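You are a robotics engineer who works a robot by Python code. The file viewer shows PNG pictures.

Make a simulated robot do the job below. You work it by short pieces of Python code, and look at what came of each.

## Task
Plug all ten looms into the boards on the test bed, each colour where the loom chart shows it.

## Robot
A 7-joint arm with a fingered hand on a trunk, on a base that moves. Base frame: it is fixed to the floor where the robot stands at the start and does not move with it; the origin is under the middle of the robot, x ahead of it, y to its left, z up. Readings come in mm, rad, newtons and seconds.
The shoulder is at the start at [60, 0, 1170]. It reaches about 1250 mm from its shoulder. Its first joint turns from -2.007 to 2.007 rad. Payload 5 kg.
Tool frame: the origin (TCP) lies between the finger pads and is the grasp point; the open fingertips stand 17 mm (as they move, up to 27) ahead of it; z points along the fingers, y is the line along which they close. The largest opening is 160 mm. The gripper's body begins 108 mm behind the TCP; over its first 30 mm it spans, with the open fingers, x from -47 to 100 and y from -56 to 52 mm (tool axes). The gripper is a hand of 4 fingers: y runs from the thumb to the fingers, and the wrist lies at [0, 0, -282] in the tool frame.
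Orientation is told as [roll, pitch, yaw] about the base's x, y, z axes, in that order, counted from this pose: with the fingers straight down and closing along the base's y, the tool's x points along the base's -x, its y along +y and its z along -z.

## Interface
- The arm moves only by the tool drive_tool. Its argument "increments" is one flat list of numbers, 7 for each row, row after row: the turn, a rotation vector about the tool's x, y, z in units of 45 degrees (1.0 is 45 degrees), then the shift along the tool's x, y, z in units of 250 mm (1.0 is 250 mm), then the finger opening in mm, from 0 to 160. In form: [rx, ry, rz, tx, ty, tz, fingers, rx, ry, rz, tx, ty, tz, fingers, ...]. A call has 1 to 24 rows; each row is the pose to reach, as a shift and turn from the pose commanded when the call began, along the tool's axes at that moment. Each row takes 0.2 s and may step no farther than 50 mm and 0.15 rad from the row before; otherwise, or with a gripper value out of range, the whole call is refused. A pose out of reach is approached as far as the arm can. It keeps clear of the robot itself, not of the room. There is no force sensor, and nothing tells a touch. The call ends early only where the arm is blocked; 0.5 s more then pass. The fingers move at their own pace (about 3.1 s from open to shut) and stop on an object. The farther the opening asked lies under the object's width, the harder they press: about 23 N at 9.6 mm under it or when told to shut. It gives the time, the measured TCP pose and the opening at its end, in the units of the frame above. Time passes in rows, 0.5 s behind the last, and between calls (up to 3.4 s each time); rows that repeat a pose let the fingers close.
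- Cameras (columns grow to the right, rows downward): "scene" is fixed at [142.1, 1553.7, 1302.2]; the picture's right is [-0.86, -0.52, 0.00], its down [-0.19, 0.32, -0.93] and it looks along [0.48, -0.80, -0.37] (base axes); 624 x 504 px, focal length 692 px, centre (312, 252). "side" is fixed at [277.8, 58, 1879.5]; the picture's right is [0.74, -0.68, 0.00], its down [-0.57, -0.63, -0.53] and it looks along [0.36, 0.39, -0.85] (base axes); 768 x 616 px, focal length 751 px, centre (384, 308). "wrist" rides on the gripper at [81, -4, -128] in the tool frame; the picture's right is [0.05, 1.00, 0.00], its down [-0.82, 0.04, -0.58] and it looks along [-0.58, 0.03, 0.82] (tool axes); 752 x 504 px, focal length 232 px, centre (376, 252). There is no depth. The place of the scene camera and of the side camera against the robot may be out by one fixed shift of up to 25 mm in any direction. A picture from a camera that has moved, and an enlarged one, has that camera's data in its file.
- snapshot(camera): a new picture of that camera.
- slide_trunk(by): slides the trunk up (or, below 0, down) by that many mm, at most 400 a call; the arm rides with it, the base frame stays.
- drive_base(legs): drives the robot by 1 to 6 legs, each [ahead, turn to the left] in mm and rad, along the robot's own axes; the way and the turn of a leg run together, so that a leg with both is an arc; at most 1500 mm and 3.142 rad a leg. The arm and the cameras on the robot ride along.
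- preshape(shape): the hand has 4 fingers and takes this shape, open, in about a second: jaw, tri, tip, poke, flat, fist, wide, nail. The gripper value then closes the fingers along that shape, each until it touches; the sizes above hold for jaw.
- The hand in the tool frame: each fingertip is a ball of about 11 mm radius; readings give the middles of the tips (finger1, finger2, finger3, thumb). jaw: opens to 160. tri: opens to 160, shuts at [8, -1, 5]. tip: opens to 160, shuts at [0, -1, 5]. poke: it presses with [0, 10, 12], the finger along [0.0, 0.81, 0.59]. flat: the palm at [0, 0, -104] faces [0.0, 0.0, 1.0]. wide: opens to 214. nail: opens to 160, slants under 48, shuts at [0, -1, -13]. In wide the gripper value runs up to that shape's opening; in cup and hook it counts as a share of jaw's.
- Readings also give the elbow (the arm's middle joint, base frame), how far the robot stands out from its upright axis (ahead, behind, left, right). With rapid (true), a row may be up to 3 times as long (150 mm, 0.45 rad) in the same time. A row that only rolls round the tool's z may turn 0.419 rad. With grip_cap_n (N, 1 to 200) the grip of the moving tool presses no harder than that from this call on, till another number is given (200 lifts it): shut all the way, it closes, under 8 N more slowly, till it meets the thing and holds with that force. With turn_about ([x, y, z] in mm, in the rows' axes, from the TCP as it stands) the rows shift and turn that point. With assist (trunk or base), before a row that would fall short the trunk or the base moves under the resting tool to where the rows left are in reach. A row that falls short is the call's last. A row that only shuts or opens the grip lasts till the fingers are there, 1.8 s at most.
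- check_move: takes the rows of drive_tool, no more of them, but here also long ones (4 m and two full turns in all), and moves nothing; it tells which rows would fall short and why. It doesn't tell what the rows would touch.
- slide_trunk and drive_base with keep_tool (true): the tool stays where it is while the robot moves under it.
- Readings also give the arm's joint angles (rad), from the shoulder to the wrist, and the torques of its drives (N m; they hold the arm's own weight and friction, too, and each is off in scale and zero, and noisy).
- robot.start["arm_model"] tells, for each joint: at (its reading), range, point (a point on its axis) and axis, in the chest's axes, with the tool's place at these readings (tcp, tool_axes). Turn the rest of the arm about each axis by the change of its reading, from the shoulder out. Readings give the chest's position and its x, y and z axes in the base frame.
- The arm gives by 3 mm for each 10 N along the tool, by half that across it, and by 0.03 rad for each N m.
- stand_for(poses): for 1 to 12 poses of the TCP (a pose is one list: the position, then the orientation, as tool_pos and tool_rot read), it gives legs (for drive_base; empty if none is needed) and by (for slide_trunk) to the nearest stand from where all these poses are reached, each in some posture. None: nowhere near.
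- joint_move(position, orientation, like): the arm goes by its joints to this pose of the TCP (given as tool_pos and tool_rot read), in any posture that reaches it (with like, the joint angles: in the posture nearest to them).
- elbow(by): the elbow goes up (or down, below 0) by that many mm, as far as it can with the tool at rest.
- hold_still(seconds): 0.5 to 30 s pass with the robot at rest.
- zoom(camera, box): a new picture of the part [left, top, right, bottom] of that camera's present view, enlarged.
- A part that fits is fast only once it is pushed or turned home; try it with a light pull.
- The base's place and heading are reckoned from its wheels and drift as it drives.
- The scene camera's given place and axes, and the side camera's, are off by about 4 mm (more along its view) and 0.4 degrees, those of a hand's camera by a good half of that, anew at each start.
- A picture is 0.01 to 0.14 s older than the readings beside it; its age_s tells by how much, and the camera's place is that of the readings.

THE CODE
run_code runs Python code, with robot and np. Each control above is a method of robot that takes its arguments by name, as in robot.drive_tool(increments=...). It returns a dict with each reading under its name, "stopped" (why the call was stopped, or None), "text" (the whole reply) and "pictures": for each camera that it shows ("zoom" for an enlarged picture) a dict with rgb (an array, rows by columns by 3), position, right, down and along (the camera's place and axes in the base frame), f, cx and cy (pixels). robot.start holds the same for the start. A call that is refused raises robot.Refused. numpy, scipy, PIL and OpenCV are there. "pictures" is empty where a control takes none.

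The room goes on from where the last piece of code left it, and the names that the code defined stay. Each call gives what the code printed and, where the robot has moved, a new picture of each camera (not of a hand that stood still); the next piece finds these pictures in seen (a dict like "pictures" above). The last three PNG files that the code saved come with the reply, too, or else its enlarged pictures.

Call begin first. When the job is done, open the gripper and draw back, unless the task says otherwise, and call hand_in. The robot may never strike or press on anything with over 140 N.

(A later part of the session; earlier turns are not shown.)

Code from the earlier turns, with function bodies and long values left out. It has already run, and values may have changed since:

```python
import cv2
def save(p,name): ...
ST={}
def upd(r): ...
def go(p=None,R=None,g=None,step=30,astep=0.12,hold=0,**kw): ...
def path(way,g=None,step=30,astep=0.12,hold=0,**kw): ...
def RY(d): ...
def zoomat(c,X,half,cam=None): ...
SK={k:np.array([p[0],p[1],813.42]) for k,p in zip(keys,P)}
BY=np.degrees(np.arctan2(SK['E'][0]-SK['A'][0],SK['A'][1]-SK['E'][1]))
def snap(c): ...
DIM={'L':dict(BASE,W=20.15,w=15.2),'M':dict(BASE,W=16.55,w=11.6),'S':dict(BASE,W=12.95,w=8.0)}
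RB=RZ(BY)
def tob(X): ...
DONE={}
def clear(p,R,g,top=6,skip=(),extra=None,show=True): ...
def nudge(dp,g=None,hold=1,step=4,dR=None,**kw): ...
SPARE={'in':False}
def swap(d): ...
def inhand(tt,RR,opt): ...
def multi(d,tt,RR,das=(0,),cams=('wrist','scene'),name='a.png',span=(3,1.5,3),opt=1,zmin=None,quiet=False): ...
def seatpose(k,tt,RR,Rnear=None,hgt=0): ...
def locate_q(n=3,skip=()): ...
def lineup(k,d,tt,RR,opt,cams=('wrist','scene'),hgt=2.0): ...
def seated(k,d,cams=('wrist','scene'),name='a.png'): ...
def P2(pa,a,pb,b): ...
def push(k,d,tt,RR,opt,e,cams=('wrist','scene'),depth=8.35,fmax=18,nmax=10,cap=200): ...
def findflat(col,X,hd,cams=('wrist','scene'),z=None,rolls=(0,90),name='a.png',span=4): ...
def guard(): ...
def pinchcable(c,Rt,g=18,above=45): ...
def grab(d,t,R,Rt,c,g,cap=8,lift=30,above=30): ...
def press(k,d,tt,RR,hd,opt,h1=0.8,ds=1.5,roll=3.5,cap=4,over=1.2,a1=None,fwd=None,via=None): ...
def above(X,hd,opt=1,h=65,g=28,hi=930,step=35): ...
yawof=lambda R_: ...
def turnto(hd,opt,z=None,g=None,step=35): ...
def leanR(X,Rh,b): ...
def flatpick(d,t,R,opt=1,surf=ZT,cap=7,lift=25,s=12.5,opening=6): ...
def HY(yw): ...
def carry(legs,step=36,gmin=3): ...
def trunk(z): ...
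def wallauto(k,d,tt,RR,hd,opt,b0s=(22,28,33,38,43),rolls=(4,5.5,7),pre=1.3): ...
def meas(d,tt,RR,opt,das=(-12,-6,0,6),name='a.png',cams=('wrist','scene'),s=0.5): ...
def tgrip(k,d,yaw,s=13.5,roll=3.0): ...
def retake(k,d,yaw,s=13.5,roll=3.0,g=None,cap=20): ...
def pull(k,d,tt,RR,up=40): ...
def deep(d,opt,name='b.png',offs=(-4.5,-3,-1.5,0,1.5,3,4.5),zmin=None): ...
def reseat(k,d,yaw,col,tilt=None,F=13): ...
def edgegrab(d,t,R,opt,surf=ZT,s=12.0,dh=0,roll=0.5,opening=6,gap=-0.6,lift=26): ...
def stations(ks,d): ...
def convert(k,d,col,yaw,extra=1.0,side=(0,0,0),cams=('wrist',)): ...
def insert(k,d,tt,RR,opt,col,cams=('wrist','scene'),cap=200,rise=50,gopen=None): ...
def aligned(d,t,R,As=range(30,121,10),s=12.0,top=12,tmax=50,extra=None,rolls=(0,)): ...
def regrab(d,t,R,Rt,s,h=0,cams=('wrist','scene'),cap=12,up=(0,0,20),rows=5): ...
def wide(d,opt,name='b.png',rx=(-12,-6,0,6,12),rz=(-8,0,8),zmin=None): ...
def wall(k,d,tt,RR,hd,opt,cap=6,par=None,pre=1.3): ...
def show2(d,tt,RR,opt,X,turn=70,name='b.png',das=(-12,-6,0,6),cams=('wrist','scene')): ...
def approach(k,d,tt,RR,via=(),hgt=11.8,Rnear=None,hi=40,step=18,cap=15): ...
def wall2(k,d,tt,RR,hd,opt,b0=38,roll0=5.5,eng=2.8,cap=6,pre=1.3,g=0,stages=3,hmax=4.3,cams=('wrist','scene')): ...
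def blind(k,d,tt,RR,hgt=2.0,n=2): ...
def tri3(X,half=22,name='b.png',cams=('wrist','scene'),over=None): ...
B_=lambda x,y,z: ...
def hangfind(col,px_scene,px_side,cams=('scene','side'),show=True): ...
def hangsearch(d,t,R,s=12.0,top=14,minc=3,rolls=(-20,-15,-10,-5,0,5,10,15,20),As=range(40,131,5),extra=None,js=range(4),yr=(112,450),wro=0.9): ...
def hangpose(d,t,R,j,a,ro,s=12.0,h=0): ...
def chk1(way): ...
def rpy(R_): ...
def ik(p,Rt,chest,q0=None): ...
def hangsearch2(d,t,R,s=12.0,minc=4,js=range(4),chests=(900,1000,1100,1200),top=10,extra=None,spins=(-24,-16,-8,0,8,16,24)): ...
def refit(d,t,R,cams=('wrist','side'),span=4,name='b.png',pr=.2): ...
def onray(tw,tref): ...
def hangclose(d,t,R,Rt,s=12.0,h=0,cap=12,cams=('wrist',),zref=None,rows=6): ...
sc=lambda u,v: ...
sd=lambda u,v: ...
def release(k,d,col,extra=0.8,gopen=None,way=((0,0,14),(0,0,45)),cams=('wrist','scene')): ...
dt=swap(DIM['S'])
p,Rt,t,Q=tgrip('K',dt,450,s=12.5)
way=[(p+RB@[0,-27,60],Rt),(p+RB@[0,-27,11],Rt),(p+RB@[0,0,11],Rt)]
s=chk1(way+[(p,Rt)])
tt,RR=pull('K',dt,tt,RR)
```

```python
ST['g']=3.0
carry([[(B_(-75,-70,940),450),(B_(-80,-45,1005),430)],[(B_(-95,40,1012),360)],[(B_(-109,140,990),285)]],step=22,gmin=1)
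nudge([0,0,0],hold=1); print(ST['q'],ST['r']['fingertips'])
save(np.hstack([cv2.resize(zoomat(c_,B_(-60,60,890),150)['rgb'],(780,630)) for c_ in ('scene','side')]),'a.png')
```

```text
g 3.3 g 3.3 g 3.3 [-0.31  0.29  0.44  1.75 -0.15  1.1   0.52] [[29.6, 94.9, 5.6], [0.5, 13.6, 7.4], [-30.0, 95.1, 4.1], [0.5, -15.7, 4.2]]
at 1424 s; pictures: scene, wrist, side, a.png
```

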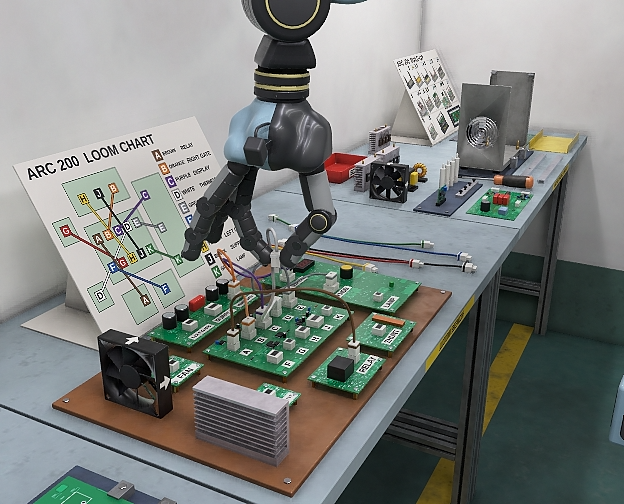

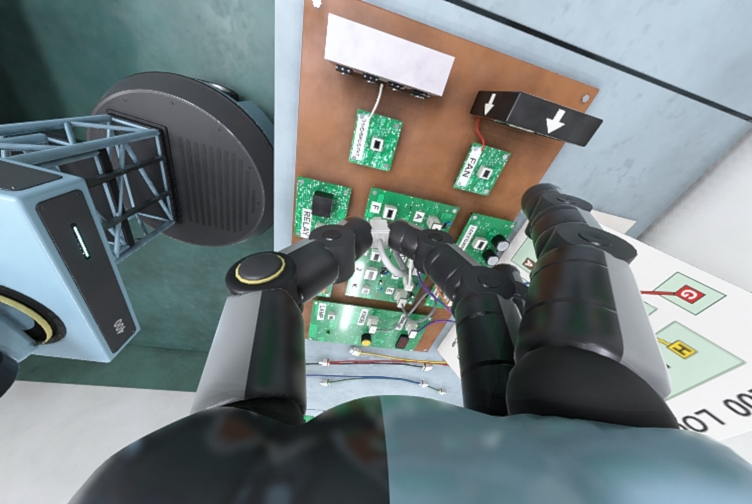

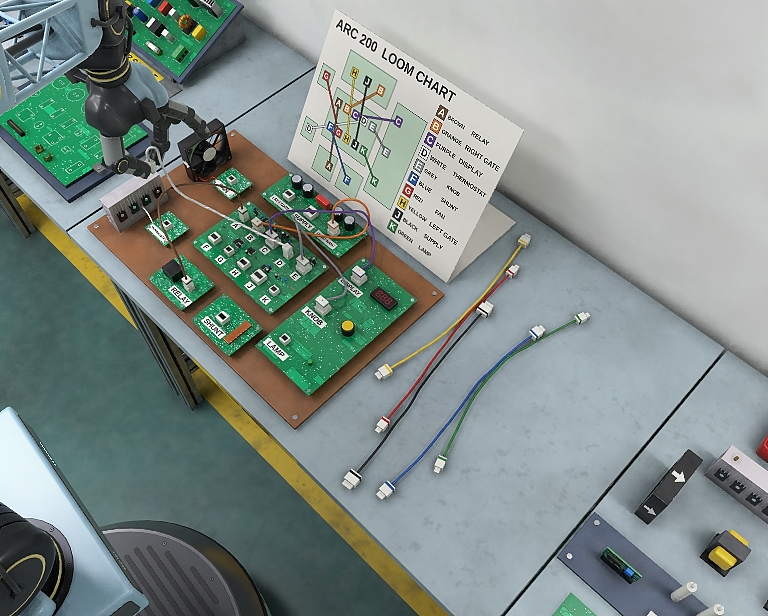

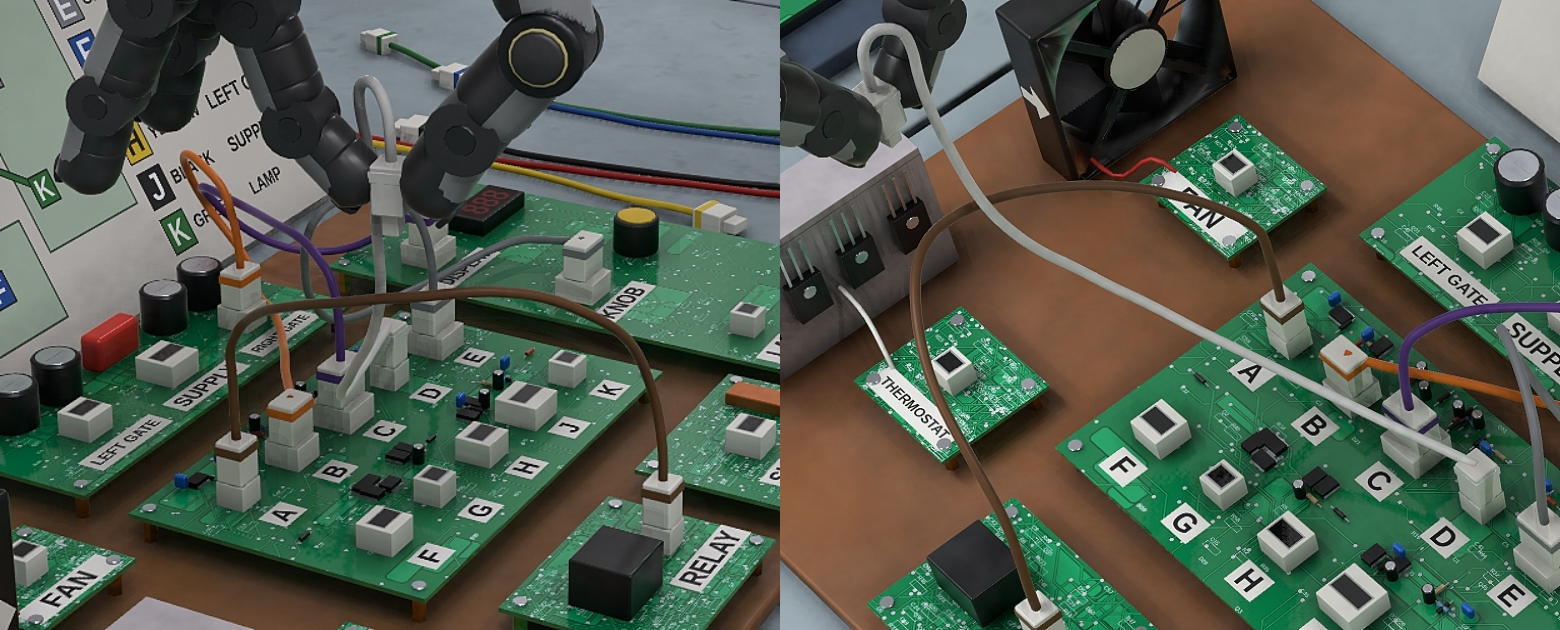

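```python
locate_q(); multi(dt,tt,RR,das=(-5,0,5),cams=('wrist','scene'),name=None,span=(2,2,2),opt=1,quiet=True)
tt,RR=deep(dt,1,'b.png',offs=(-1.5,0,1.5))
pe,Re=seatpose('THERMO',tt,RR,Rnear=HY(270),hgt=11.8)
approach('THERMO',dt,tt,RR,via=[(pe+RB@[0,-8,100],None)],Rnear=HY(270),hi=40,step=14,cap=16)
tt,RR,e=lineup('THERMO',dt,tt,RR,1,cams=('wrist','scene'),hgt=2.2)
save(np.hstack([cv2.resize(zoomat(c_,B_(-60,60,860),150)['rgb'],(780,630)) for c_ in ('scene','side')]),'b.png')
```

```text
[(-0.2, [0.68, 0.82]), (0.0, [0.7, 0.82]), (-0.1, [0.68, 0.81])]
a 90 s 12.4 h 0.3 y [-0.06  1.   -0.02] [0.7, 0.82]
seat clear [(8.3, 'thb', 'tnail'), (9.7, 'thb', 'fnail'), (11.0, 'thb', 'ttip'), (16.3, 'fan', 'sp30')]
nose [-0.25 -0.17  4.67] turn [-0.3  0.7  1.1] [0.57, 0.83] a 90 s 12.1 h 0.4 g 3.3 fix 2
nose [ 0.51 -0.07  2.01] turn [ 0.3 -0.2 -0.3] [0.74, 0.77] a 90 s 12.7 h 0.1 g 3.3 fix 2
nose [0.37 0.33 2.41] turn [ 0.2  0.1 -0.2] [0.58, 0.81] a 90 s 12.6 h 0.1 g 3.3 fix 2
at 1429 s; pictures: scene, wrist, side, a.png, b.png
```

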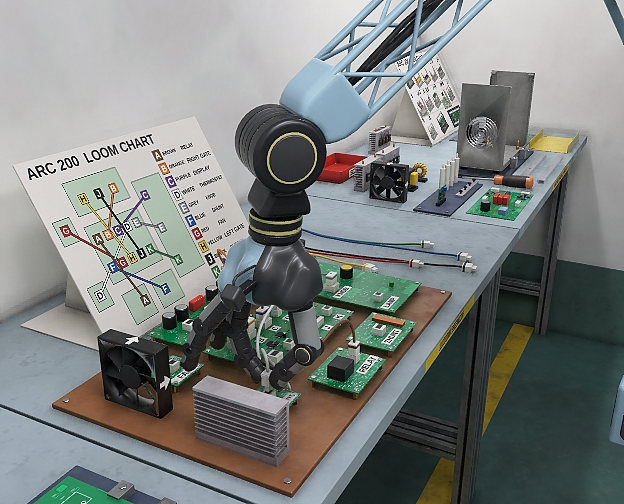

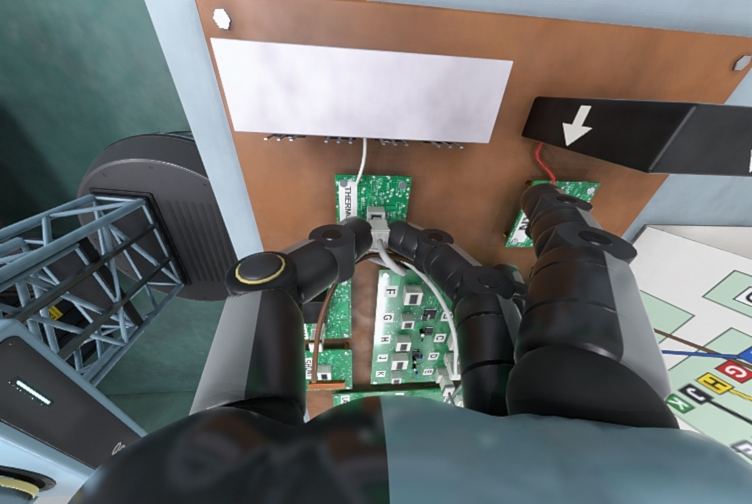

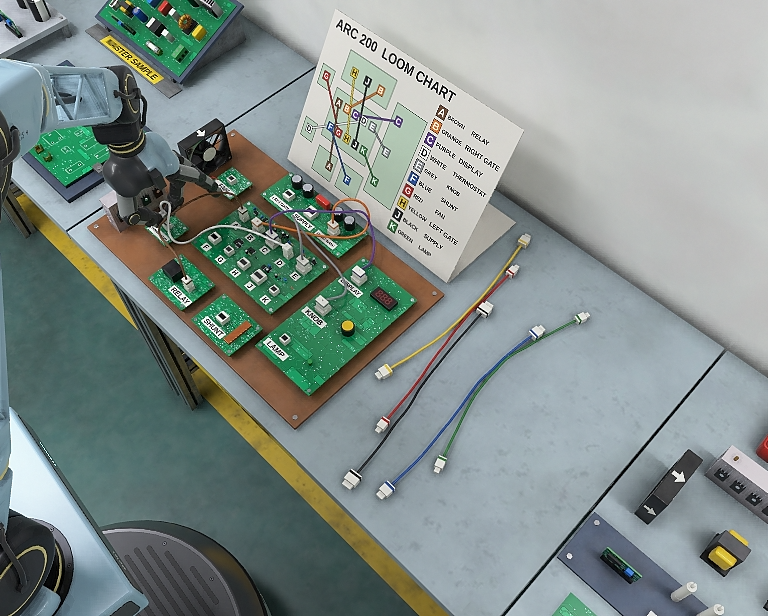

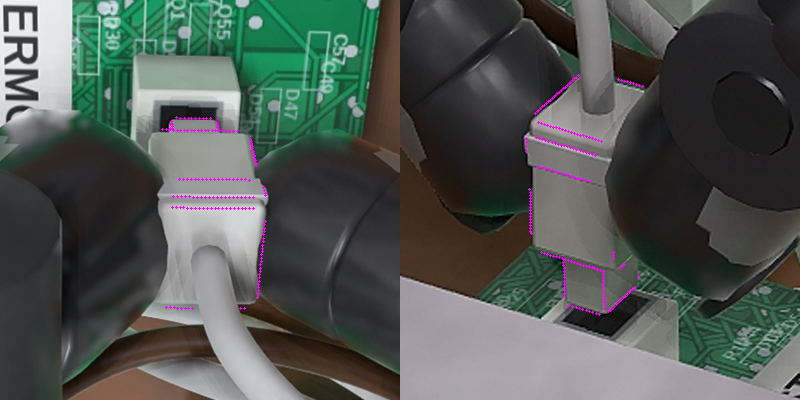

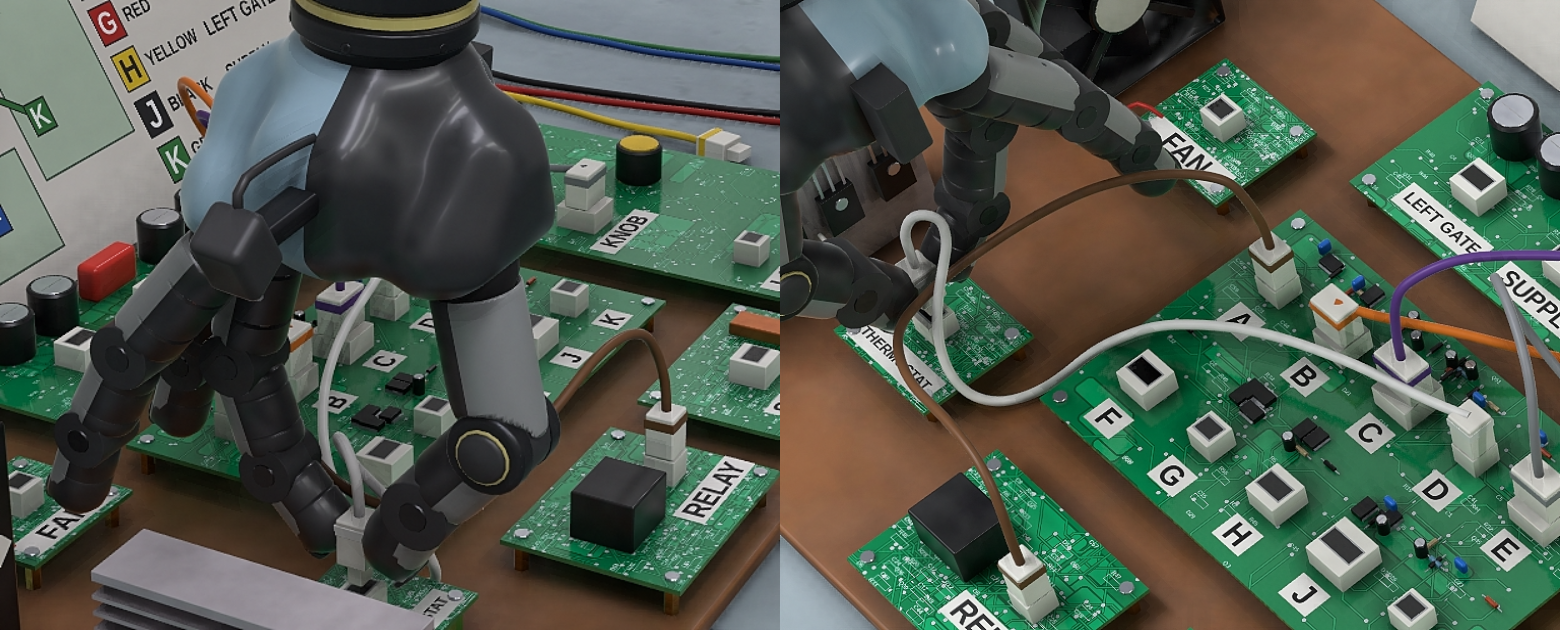

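```python
tt,RR,e=push('THERMO',dt,tt,RR,1,e,cams=('wrist','scene'),cap=18,fmax=16); assert e[2]<-7.3
e=release('THERMO',dt,'white',extra=1.2,way=((0,2,14),(0,10,48)))
```

```text
nose [-0.49  0.4   0.19] turn [-0.9  0.4 -0.8] [0.59, 0.85] a 89 s 11.6 h 0.8 g 3.7 fix 2
    F [0. 0. 2.] cmd 3.0
nose [ 0.1  -0.09 -1.53] turn [-1.  0. -0.] [0.71, 0.59] a 89 s 11.8 h 0.5 g 3.8 fix 2
    F [-0.  1.  4.] cmd 5.2
nose [-0.12  0.53 -1.38] turn [-1.4 -0.1  1.1] [0.51, 0.82] a 88 s 10.9 h 0.9 g 3.9 fix 2
    F [-1. -1.  7.] cmd 7.4
nose [ 0.03  0.36 -3.11] turn [-0.6  1.   0.5] [0.65, 0.8] a 89 s 11.6 h 0.5 g 4.2 fix 1
    F [-1.  1.  7.] cmd 9.6
nose [-0.24 -0.2  -6.21] turn [-0.1  2.8 -0.6] [0.56, 0.8] a 89 s 11.4 h 0.6 g 4.3 fix 2
    F [-2.  1.  8.] cmd 12.6
nose [-0.11  0.23 -8.28] turn [ 1.6  2.  -0.2] [0.6, 0.81] a 91 s 11.3 h 0.5 g 4.3 fix 1
    F [-1.  1. 10.] cmd 15.6
nose [-0.67  1.06 -8.02] turn [ 1.8  2.5 -0.7] [0.69, 0.7] a 91 s 11.0 h 0.4 g 4.5 fix 1
    F [-1.  1. 17.] cmd 18.6
press [-2.  1. 18.] unload [-1.  1.  2.]
THERMO shoulder [-0.1   0.22  0.13] turn [-0.1 -0.4 -0.7] [0.56, 0.76]
at 1440 s; pictures: scene, wrist, side, b.png, a.png
```

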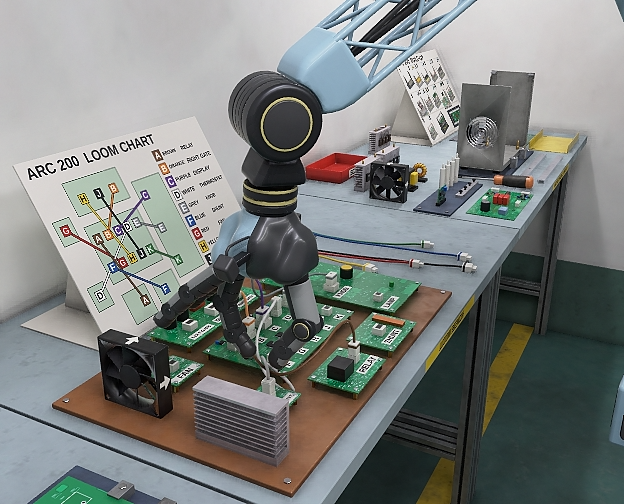

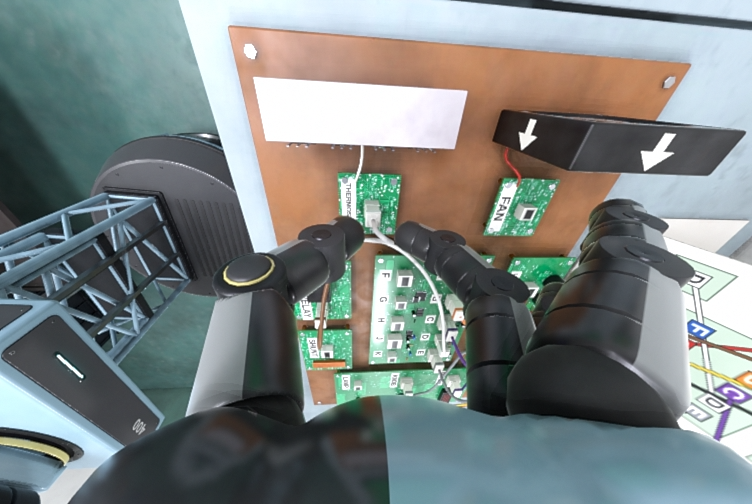

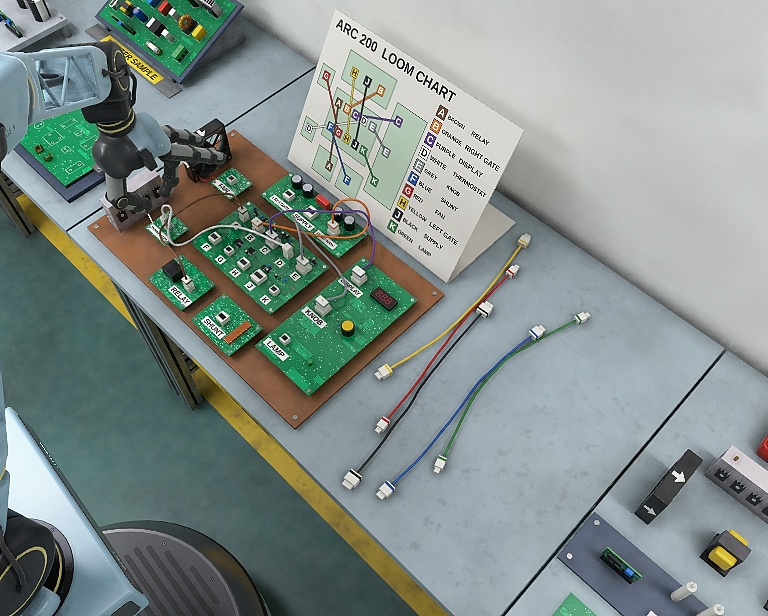

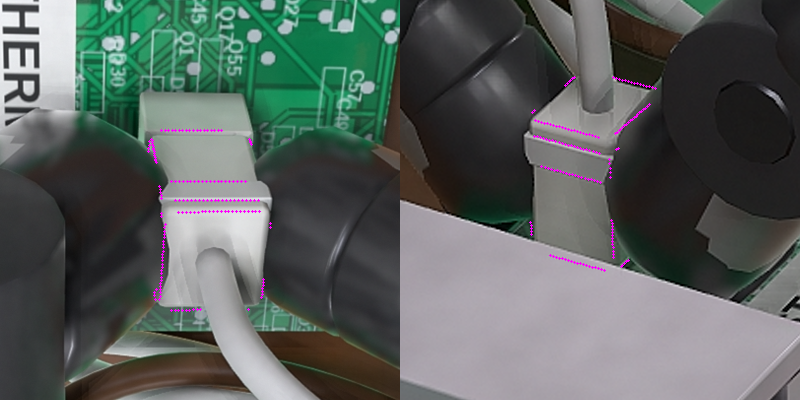

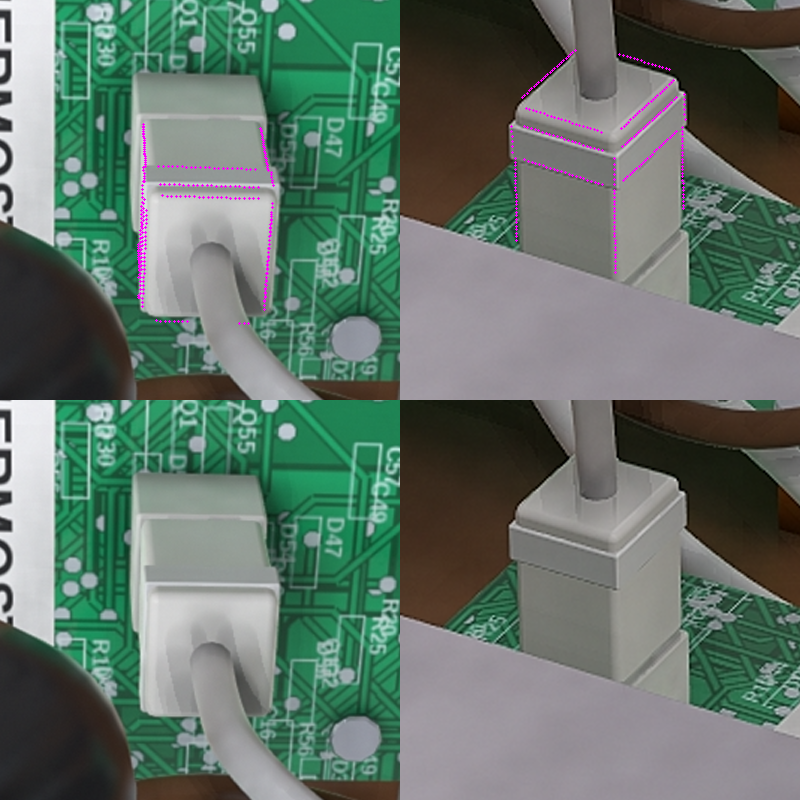

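```python
nudge(RB@[0,5,70],step=20,hold=0); go(B_(-120,-100,1020),HY(235),step=40,astep=0.14); go(B_(-130,-330,960),HY(200),step=40,astep=0.14); print(ST['q'])
def sheet(ks,cam='scene',half=17,name='b.png',n=6,size=260):
    ims=[]
    for k in ks:
        im=zoomat(cam,SK[k]+[0,0,5],half)['rgb']; H_,W_=im.shape[:2]; im=cv2.resize(im[:,(W_-H_)//2:(W_+H_)//2],(size,size)).copy(); cv2.putText(im,k,(4,20),0,0.7,(255,0,255),2); ims.append(im)
    while len(ims)%n: ims.append(ims[0]*0)
    save(np.vstack([np.hstack(ims[i:i+n]) for i in range(0,len(ims),n)]),name)
sheet(list(DONE),n=5,size=300)
col='black'; X=np.array([506,388,786.]); above(X,198,1); locate_q(); d,t,R=findflat(col,X,198,span=6); print(ST['q'])
```

```text
[ 0.08  0.1  -0.07  2.04 -0.04  0.99  1.07]
[500.46 384.62 786.  ] bed [-209.5  -407.72  786.  ] heading -170 slant 0 roll -0 W 20.15 [0.97, 0.83]
[ 0.2   0.15 -0.16  2.25 -0.01  0.71  0.89]
at 1447 s; pictures: scene, wrist, side, b.png, a.png
```

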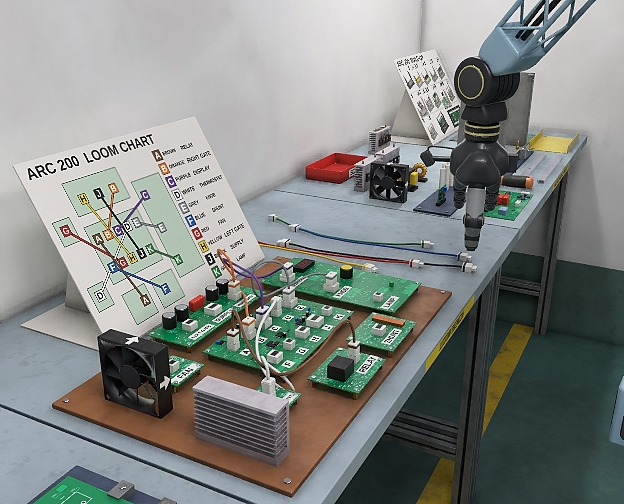

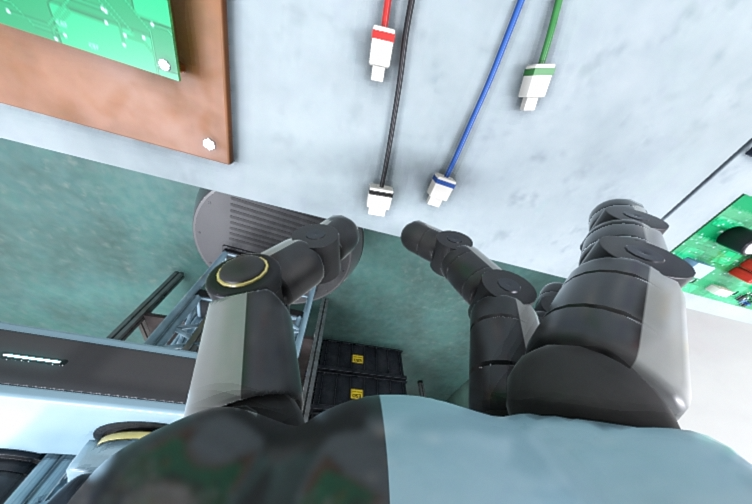

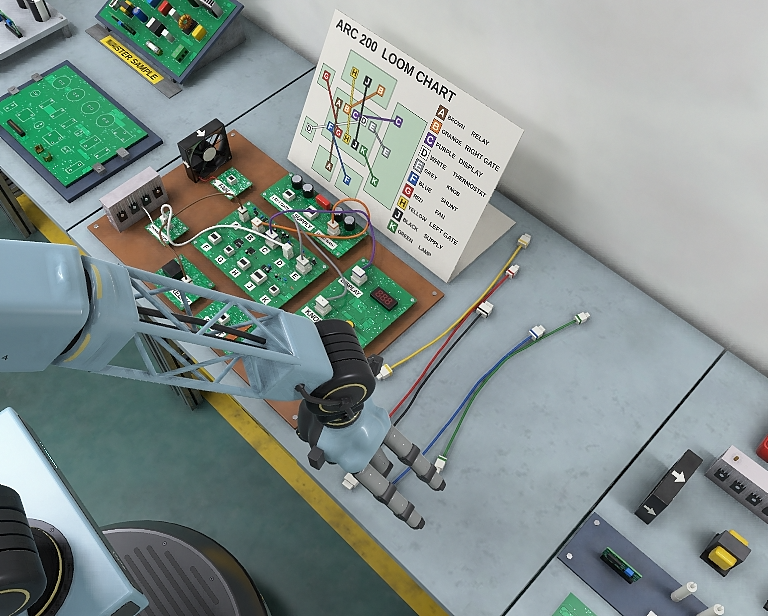

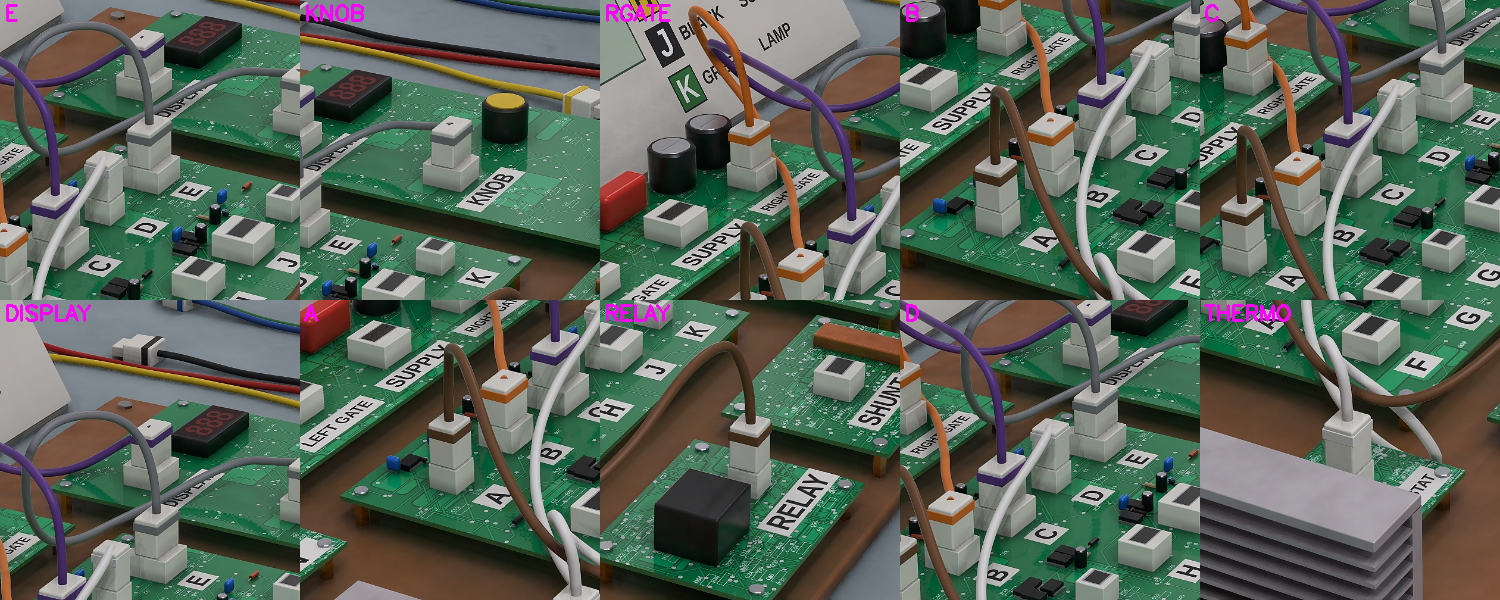

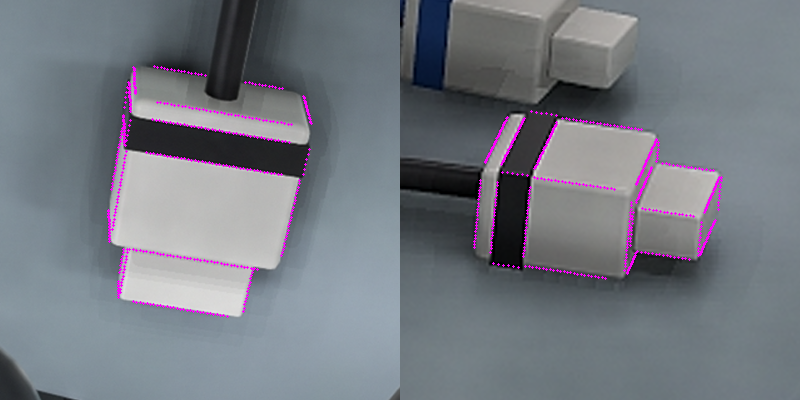

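```python
trunk(915)
tt,RR=edgegrab(d,t,R,1); print(ST['r']['fingertips'])
```

```text
trunk None 916.1 [ 0.23  0.09 -0.13  2.21 -0.02  0.82  0.91]
[(-0.4, 'table', 'tnail'), (-0.1, 'table', 'fnail'), (2.0, 'table', 'ftip')]
camera offset [ 0.26  0.67 -0.28] [1.0] False
closed 14.8
bed [-209.6  -406.17  811.21] n [-0.99 -0.12  0.  ] [0.92, 0.66] a=-0.6 pinch [-11.93   1.07   7.14] y [ 0.01  1.   -0.03] g 14.8
[[29.7, 98.4, 3.4], [-0.2, 18.0, 6.0], [-30.3, 96.2, 3.8], [0.2, -21.7, 4.5]]
at 1455 s; pictures: scene, wrist, side, b.png
```

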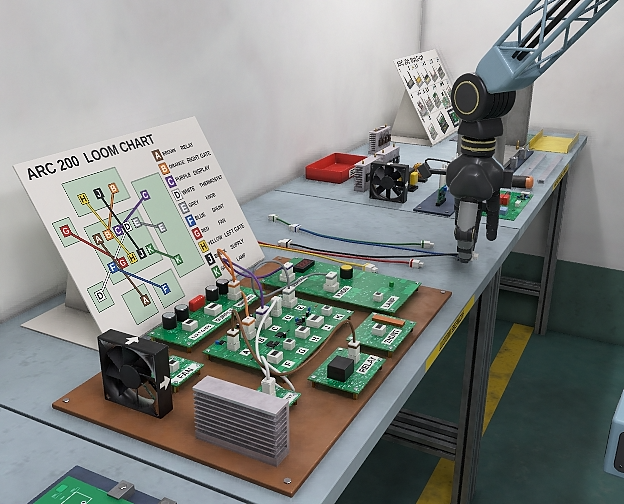

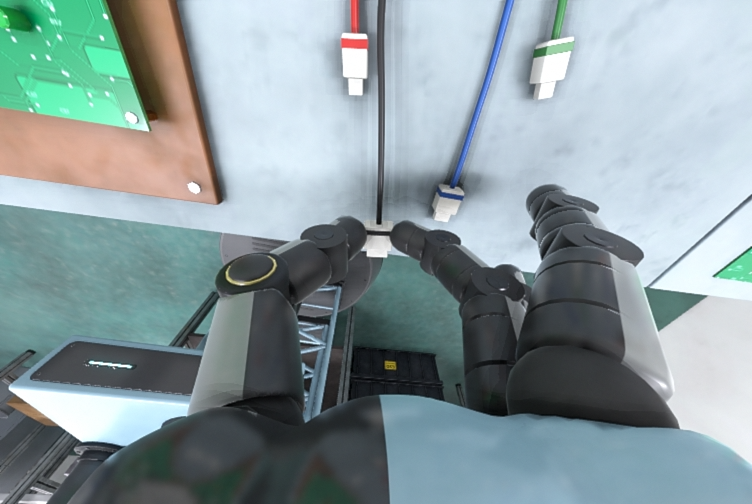

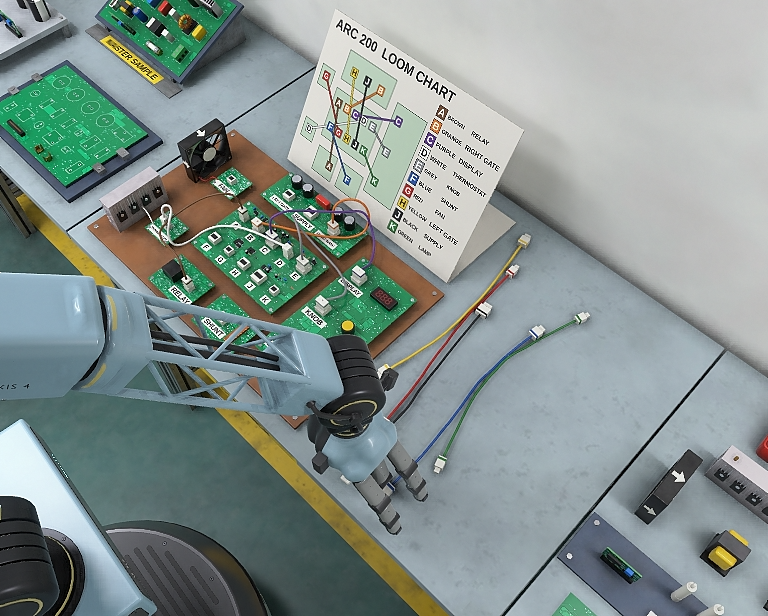

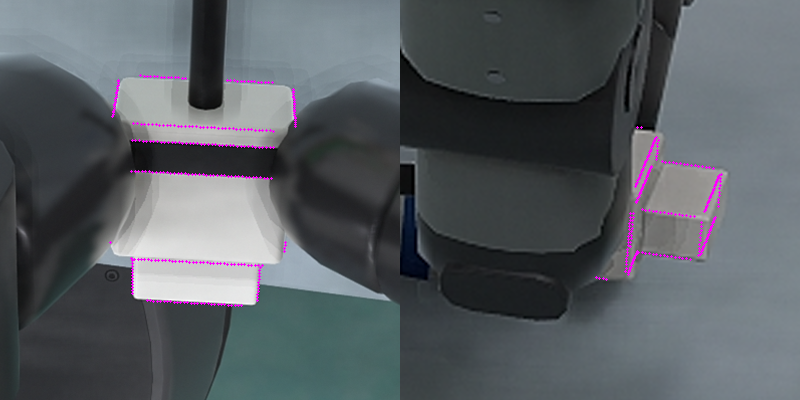

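```python
carry([[((560,388,950),190),((680,410,1100),188),((750,430,1195),186)],[((735,515,1195),184),((735,525,1130),184),((680,580,1010),184),((605,625,890),184)]],step=30)
tt,RR=meas(d,tt,RR,1,das=(-20,-10,0,10),s=0.7,name='a.png'); a,pin=inhand(tt,RR,1)
assert ST['fq'][0]>0.55 and pin[2]<9.2 and abs(RR[1,1])>0.96
tt,RR=press('LAMP',d,tt,RR,180+BY,1,ds=1,a1=20,h1=0.6)
tt,RR=meas(d,tt,RR,1,name='b.png'); print(ST['q'],ST['r']['fingertips'])
```

```text
g 14.8 g 15.0 bed [-101.63 -173.01  879.  ] n [-1.   -0.02  0.02] [0.94, 0.86] a=-1.3 pinch [-11.85   0.88   7.45] y [ 0.01  1.   -0.04] g 15.0
h1 0.6 [(0.2, 'dispb', 'tnail'), (2.0, 'dispb', 'sp30'), (3.0, 'dispb', 'fnail')]
g 14.3 h 0.5
bed [-130.74 -165.79  833.01] n [-1.    0.    0.01] [0.87, 0.92] a=19.2 pinch [-12.76   0.13   0.31] y [0.   1.   0.04] g 15.1
[-0.15  0.37  0.01  1.89 -0.03  1.23  1.69] [[29.8, 94.9, 5.3], [0.1, 17.6, 6.2], [-30.7, 93.4, 4.2], [-0.9, -20.1, 3.2]]
at 1470 s; pictures: scene, wrist, side, a.png, b.png
```

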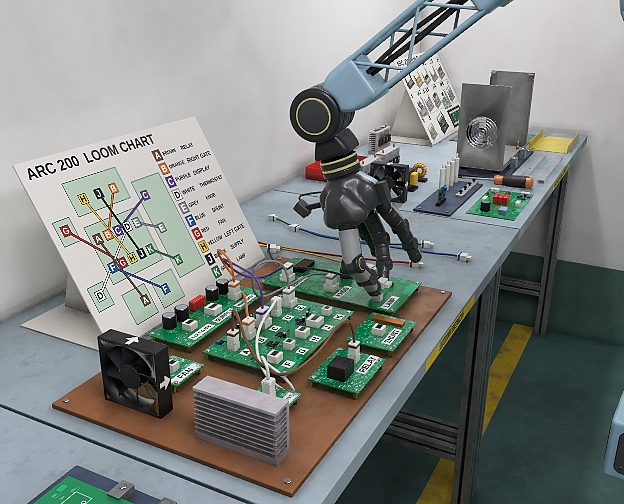

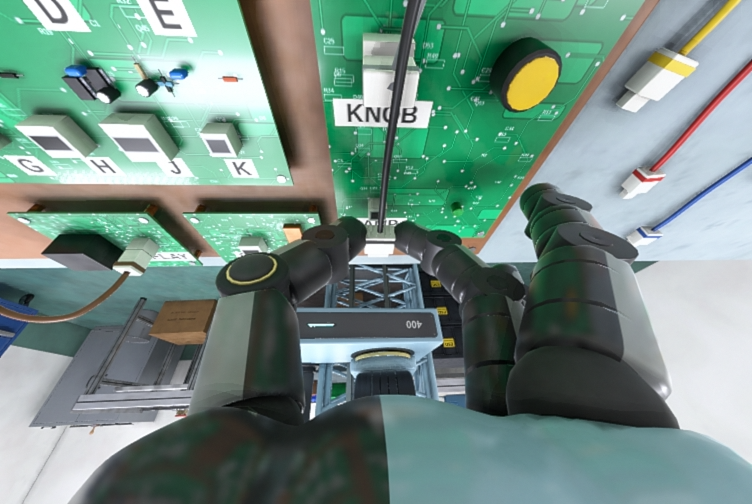

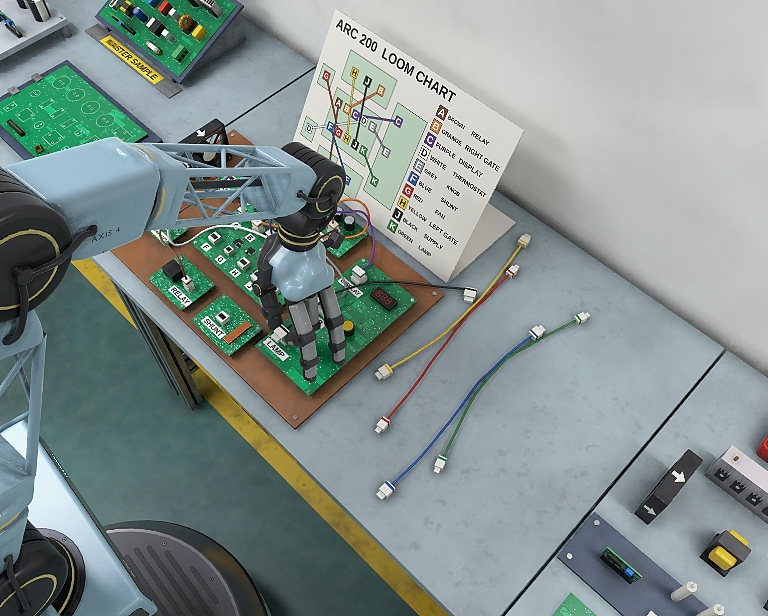

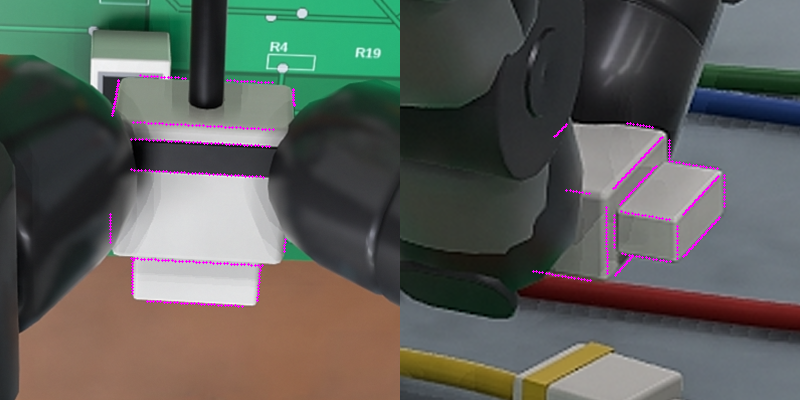

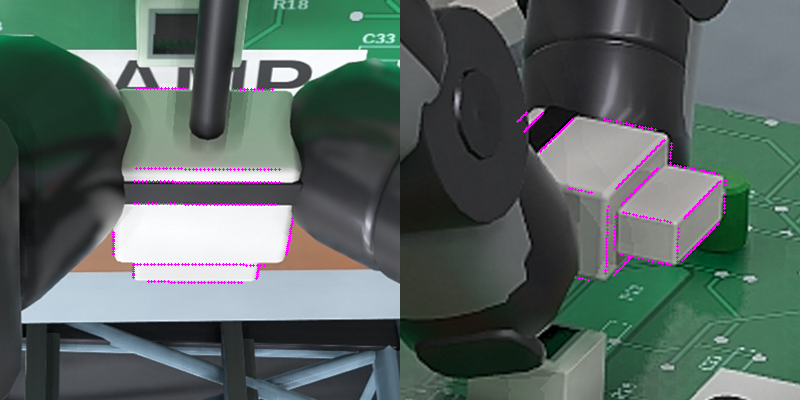

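```python
trunk(786)
tt,RR=wall2('LAMP',d,tt,RR,180+BY,1,stages=4,hmax=3.7)
tt,RR,Rk=show2(d,tt,RR,1,B_(-125,-175,875),turn=66); print(ST['r']['fingertips'])
```

```text
trunk None 786.6 [-0.15  0.26  0.02  1.75 -0.03  1.48  1.69]
(4.0, 'dispb', 'sp-30') 2.8 50
fix True [-0.74  0.95 -1.14]
stage 0 aim 31 a 29 s 11.7 h 0.3 [0.86, 0] y [-0.1   0.99  0.06] g 15.2 tips 38.1
stage 1 aim 55 a 56 s 10.0 h 1.5 [0.74, 0.4] y [-0.08  1.    0.02] g 13.0 tips 35.0
stage 2 aim 77 a 69 s 9.8 h 1.9 [0.71, 0.67] y [-0.08  1.    0.01] g 11.9 tips 32.1
stage 3 aim 90 a 89 s 10.7 h 4.2 [0.94, 0] y [-0.1  1.   0. ] g 12.0 tips 33.9
[(-2.1, [0.8, 0.33]), (-0.0, [0.82, 0.88]), (-0.0, [0.86, 0.86]), (0.0, [0.84, 0.88]), (0.1, [0.87, 0.86])]
a 84 s 11.5 h 3.5 y [-0.09  1.   -0.  ] [0.87, 0.86]
side 1.6 g 11.7
[[30.2, 95.1, 4.4], [-0.3, 15.0, 6.0], [-30.3, 95.1, 4.5], [0.3, -18.4, 4.4]]
at 1490 s; pictures: scene, wrist, side, a.png, b.png
```

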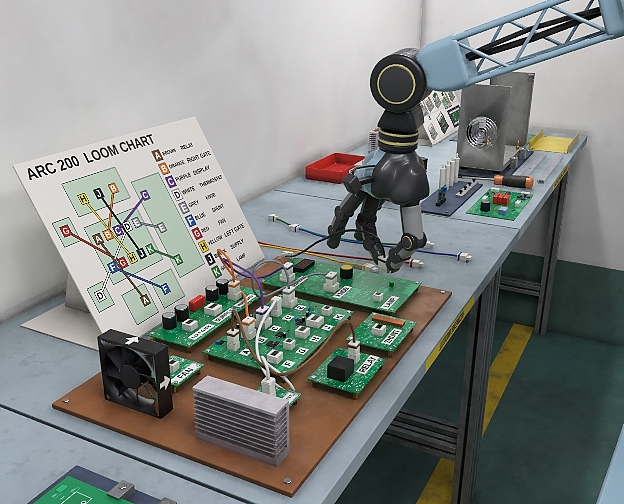

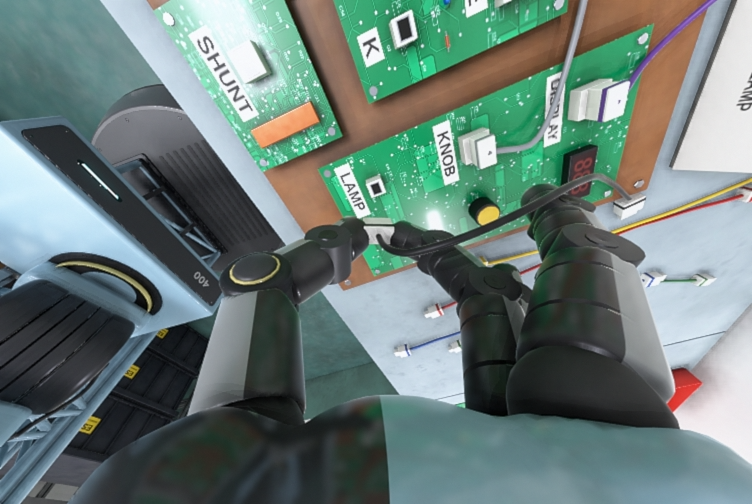

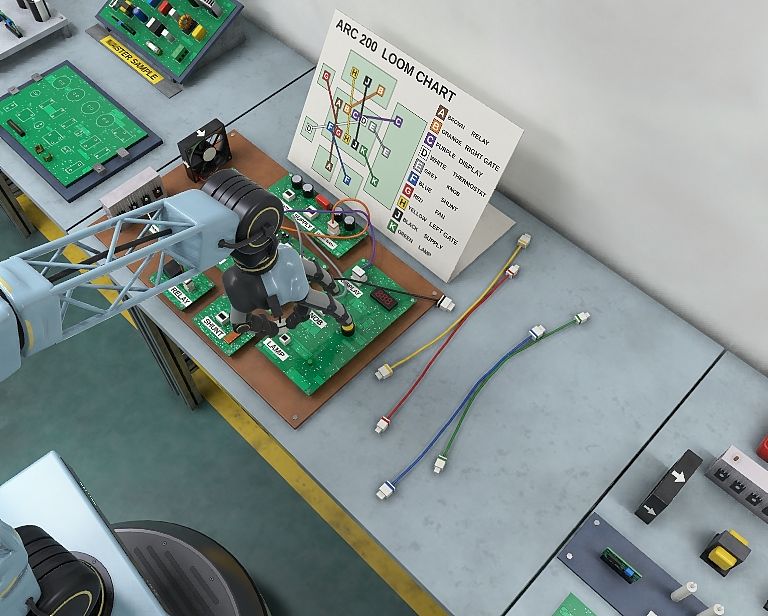

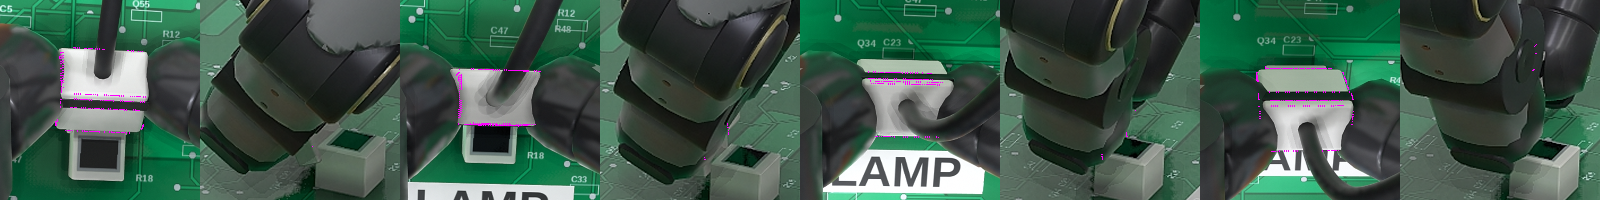

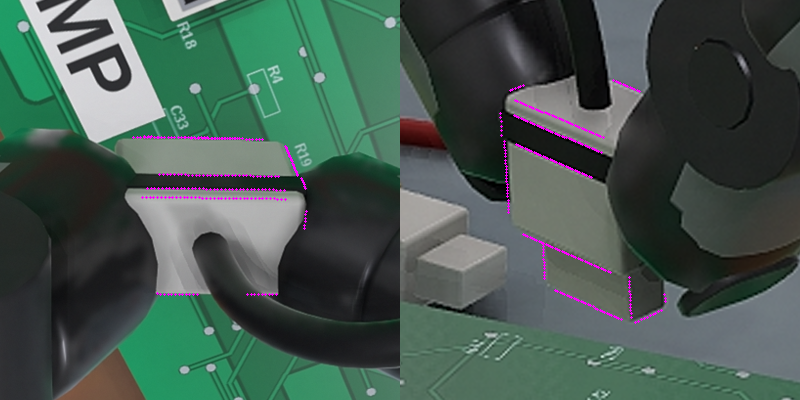

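```python
ST['g']=8.0; go(B_(-100,-185,915),HY(215),step=20,astep=0.13,grip_cap_n=13); trunk(880)
carry([[(B_(-60,-205,975),195),(B_(-10,-240,1060),190),(B_(0,-245,1135),190)],[(B_(-110,-190,1135),260)],[(B_(-205,-85,1135),364)]],step=22)
upd(robot.hold_still(seconds=2)); print(ST['r']['fingertips'])
```

```text
trunk None 880.2 [-0.26  0.09 -0.13  1.96 -0.03  1.07  1.08]
g 11.4 g 11.3 g 11.3 [[30.2, 95.1, 4.4], [-0.3, 15.0, 6.0], [-30.1, 94.0, 5.1], [-0.6, -19.5, 4.4]]
at 1508 s; pictures: scene, wrist, side
```

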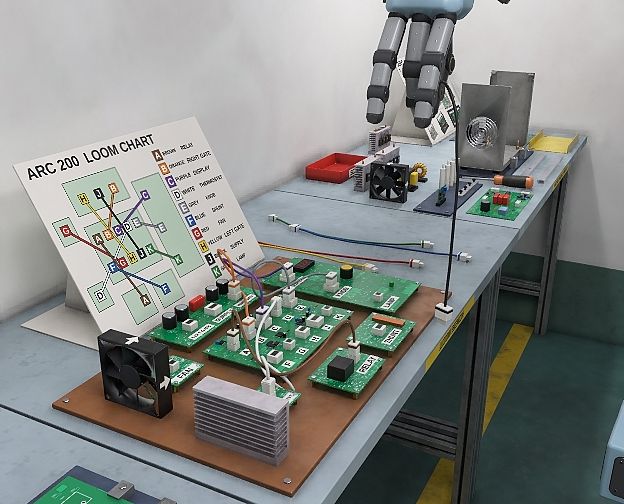

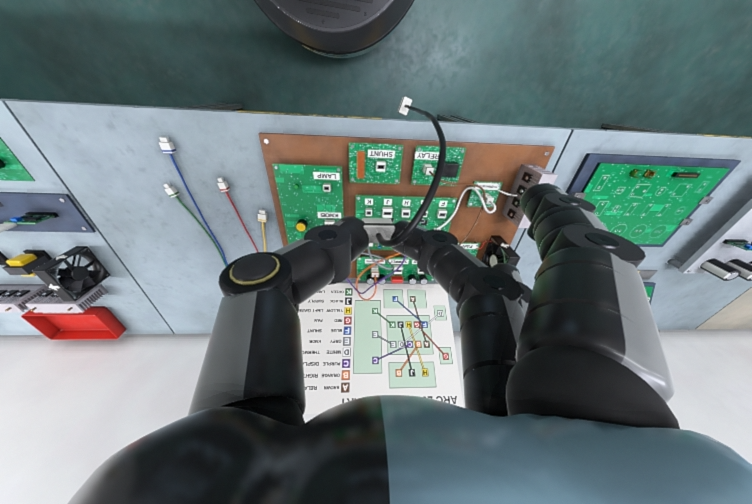

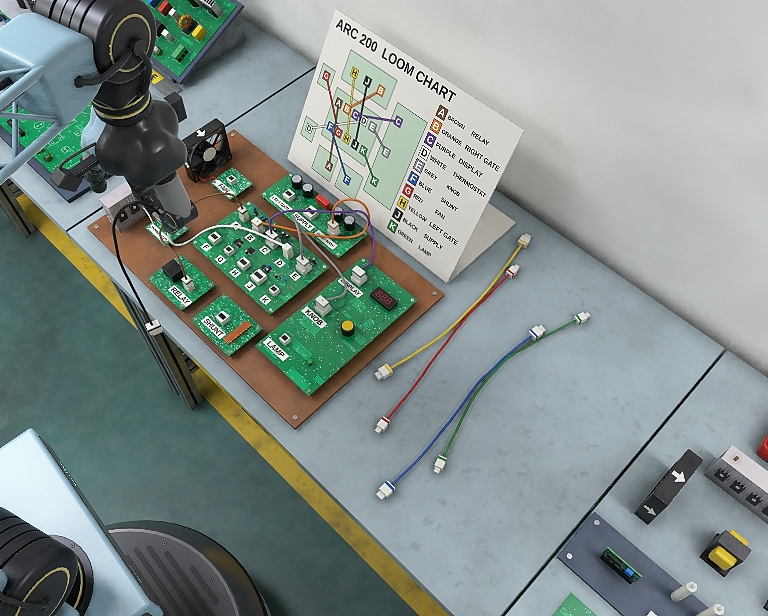

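```python
print(tob(P2(seen['scene'],(443,312),seen['side'],(153,327))) if False else tob(P2(snap('scene'),(443,312),snap('side'),(153,327))))
Rl=RB@RY(8)@RB.T@HY(364)
way=[(B_(-245,-75,1090),Rl),(B_(-245,-72,990),Rl),(B_(-190,-68,945),HY(364)),(B_(-110,-52,900),HY(364))]
s=chk1(way); print(s); assert s.startswith('every')
path(way[:2],step=16,astep=0.03,hold=1); 
save(np.hstack([cv2.resize(zoomat(c_,B_(-260,-50,800),120)['rgb'],(624,504)) for c_ in ('scene','side')]),'b.png')
```

```text
[-265.84  -34.12  872.42]
every row is in reach
at 1512 s; pictures: scene, wrist, side, b.png
```

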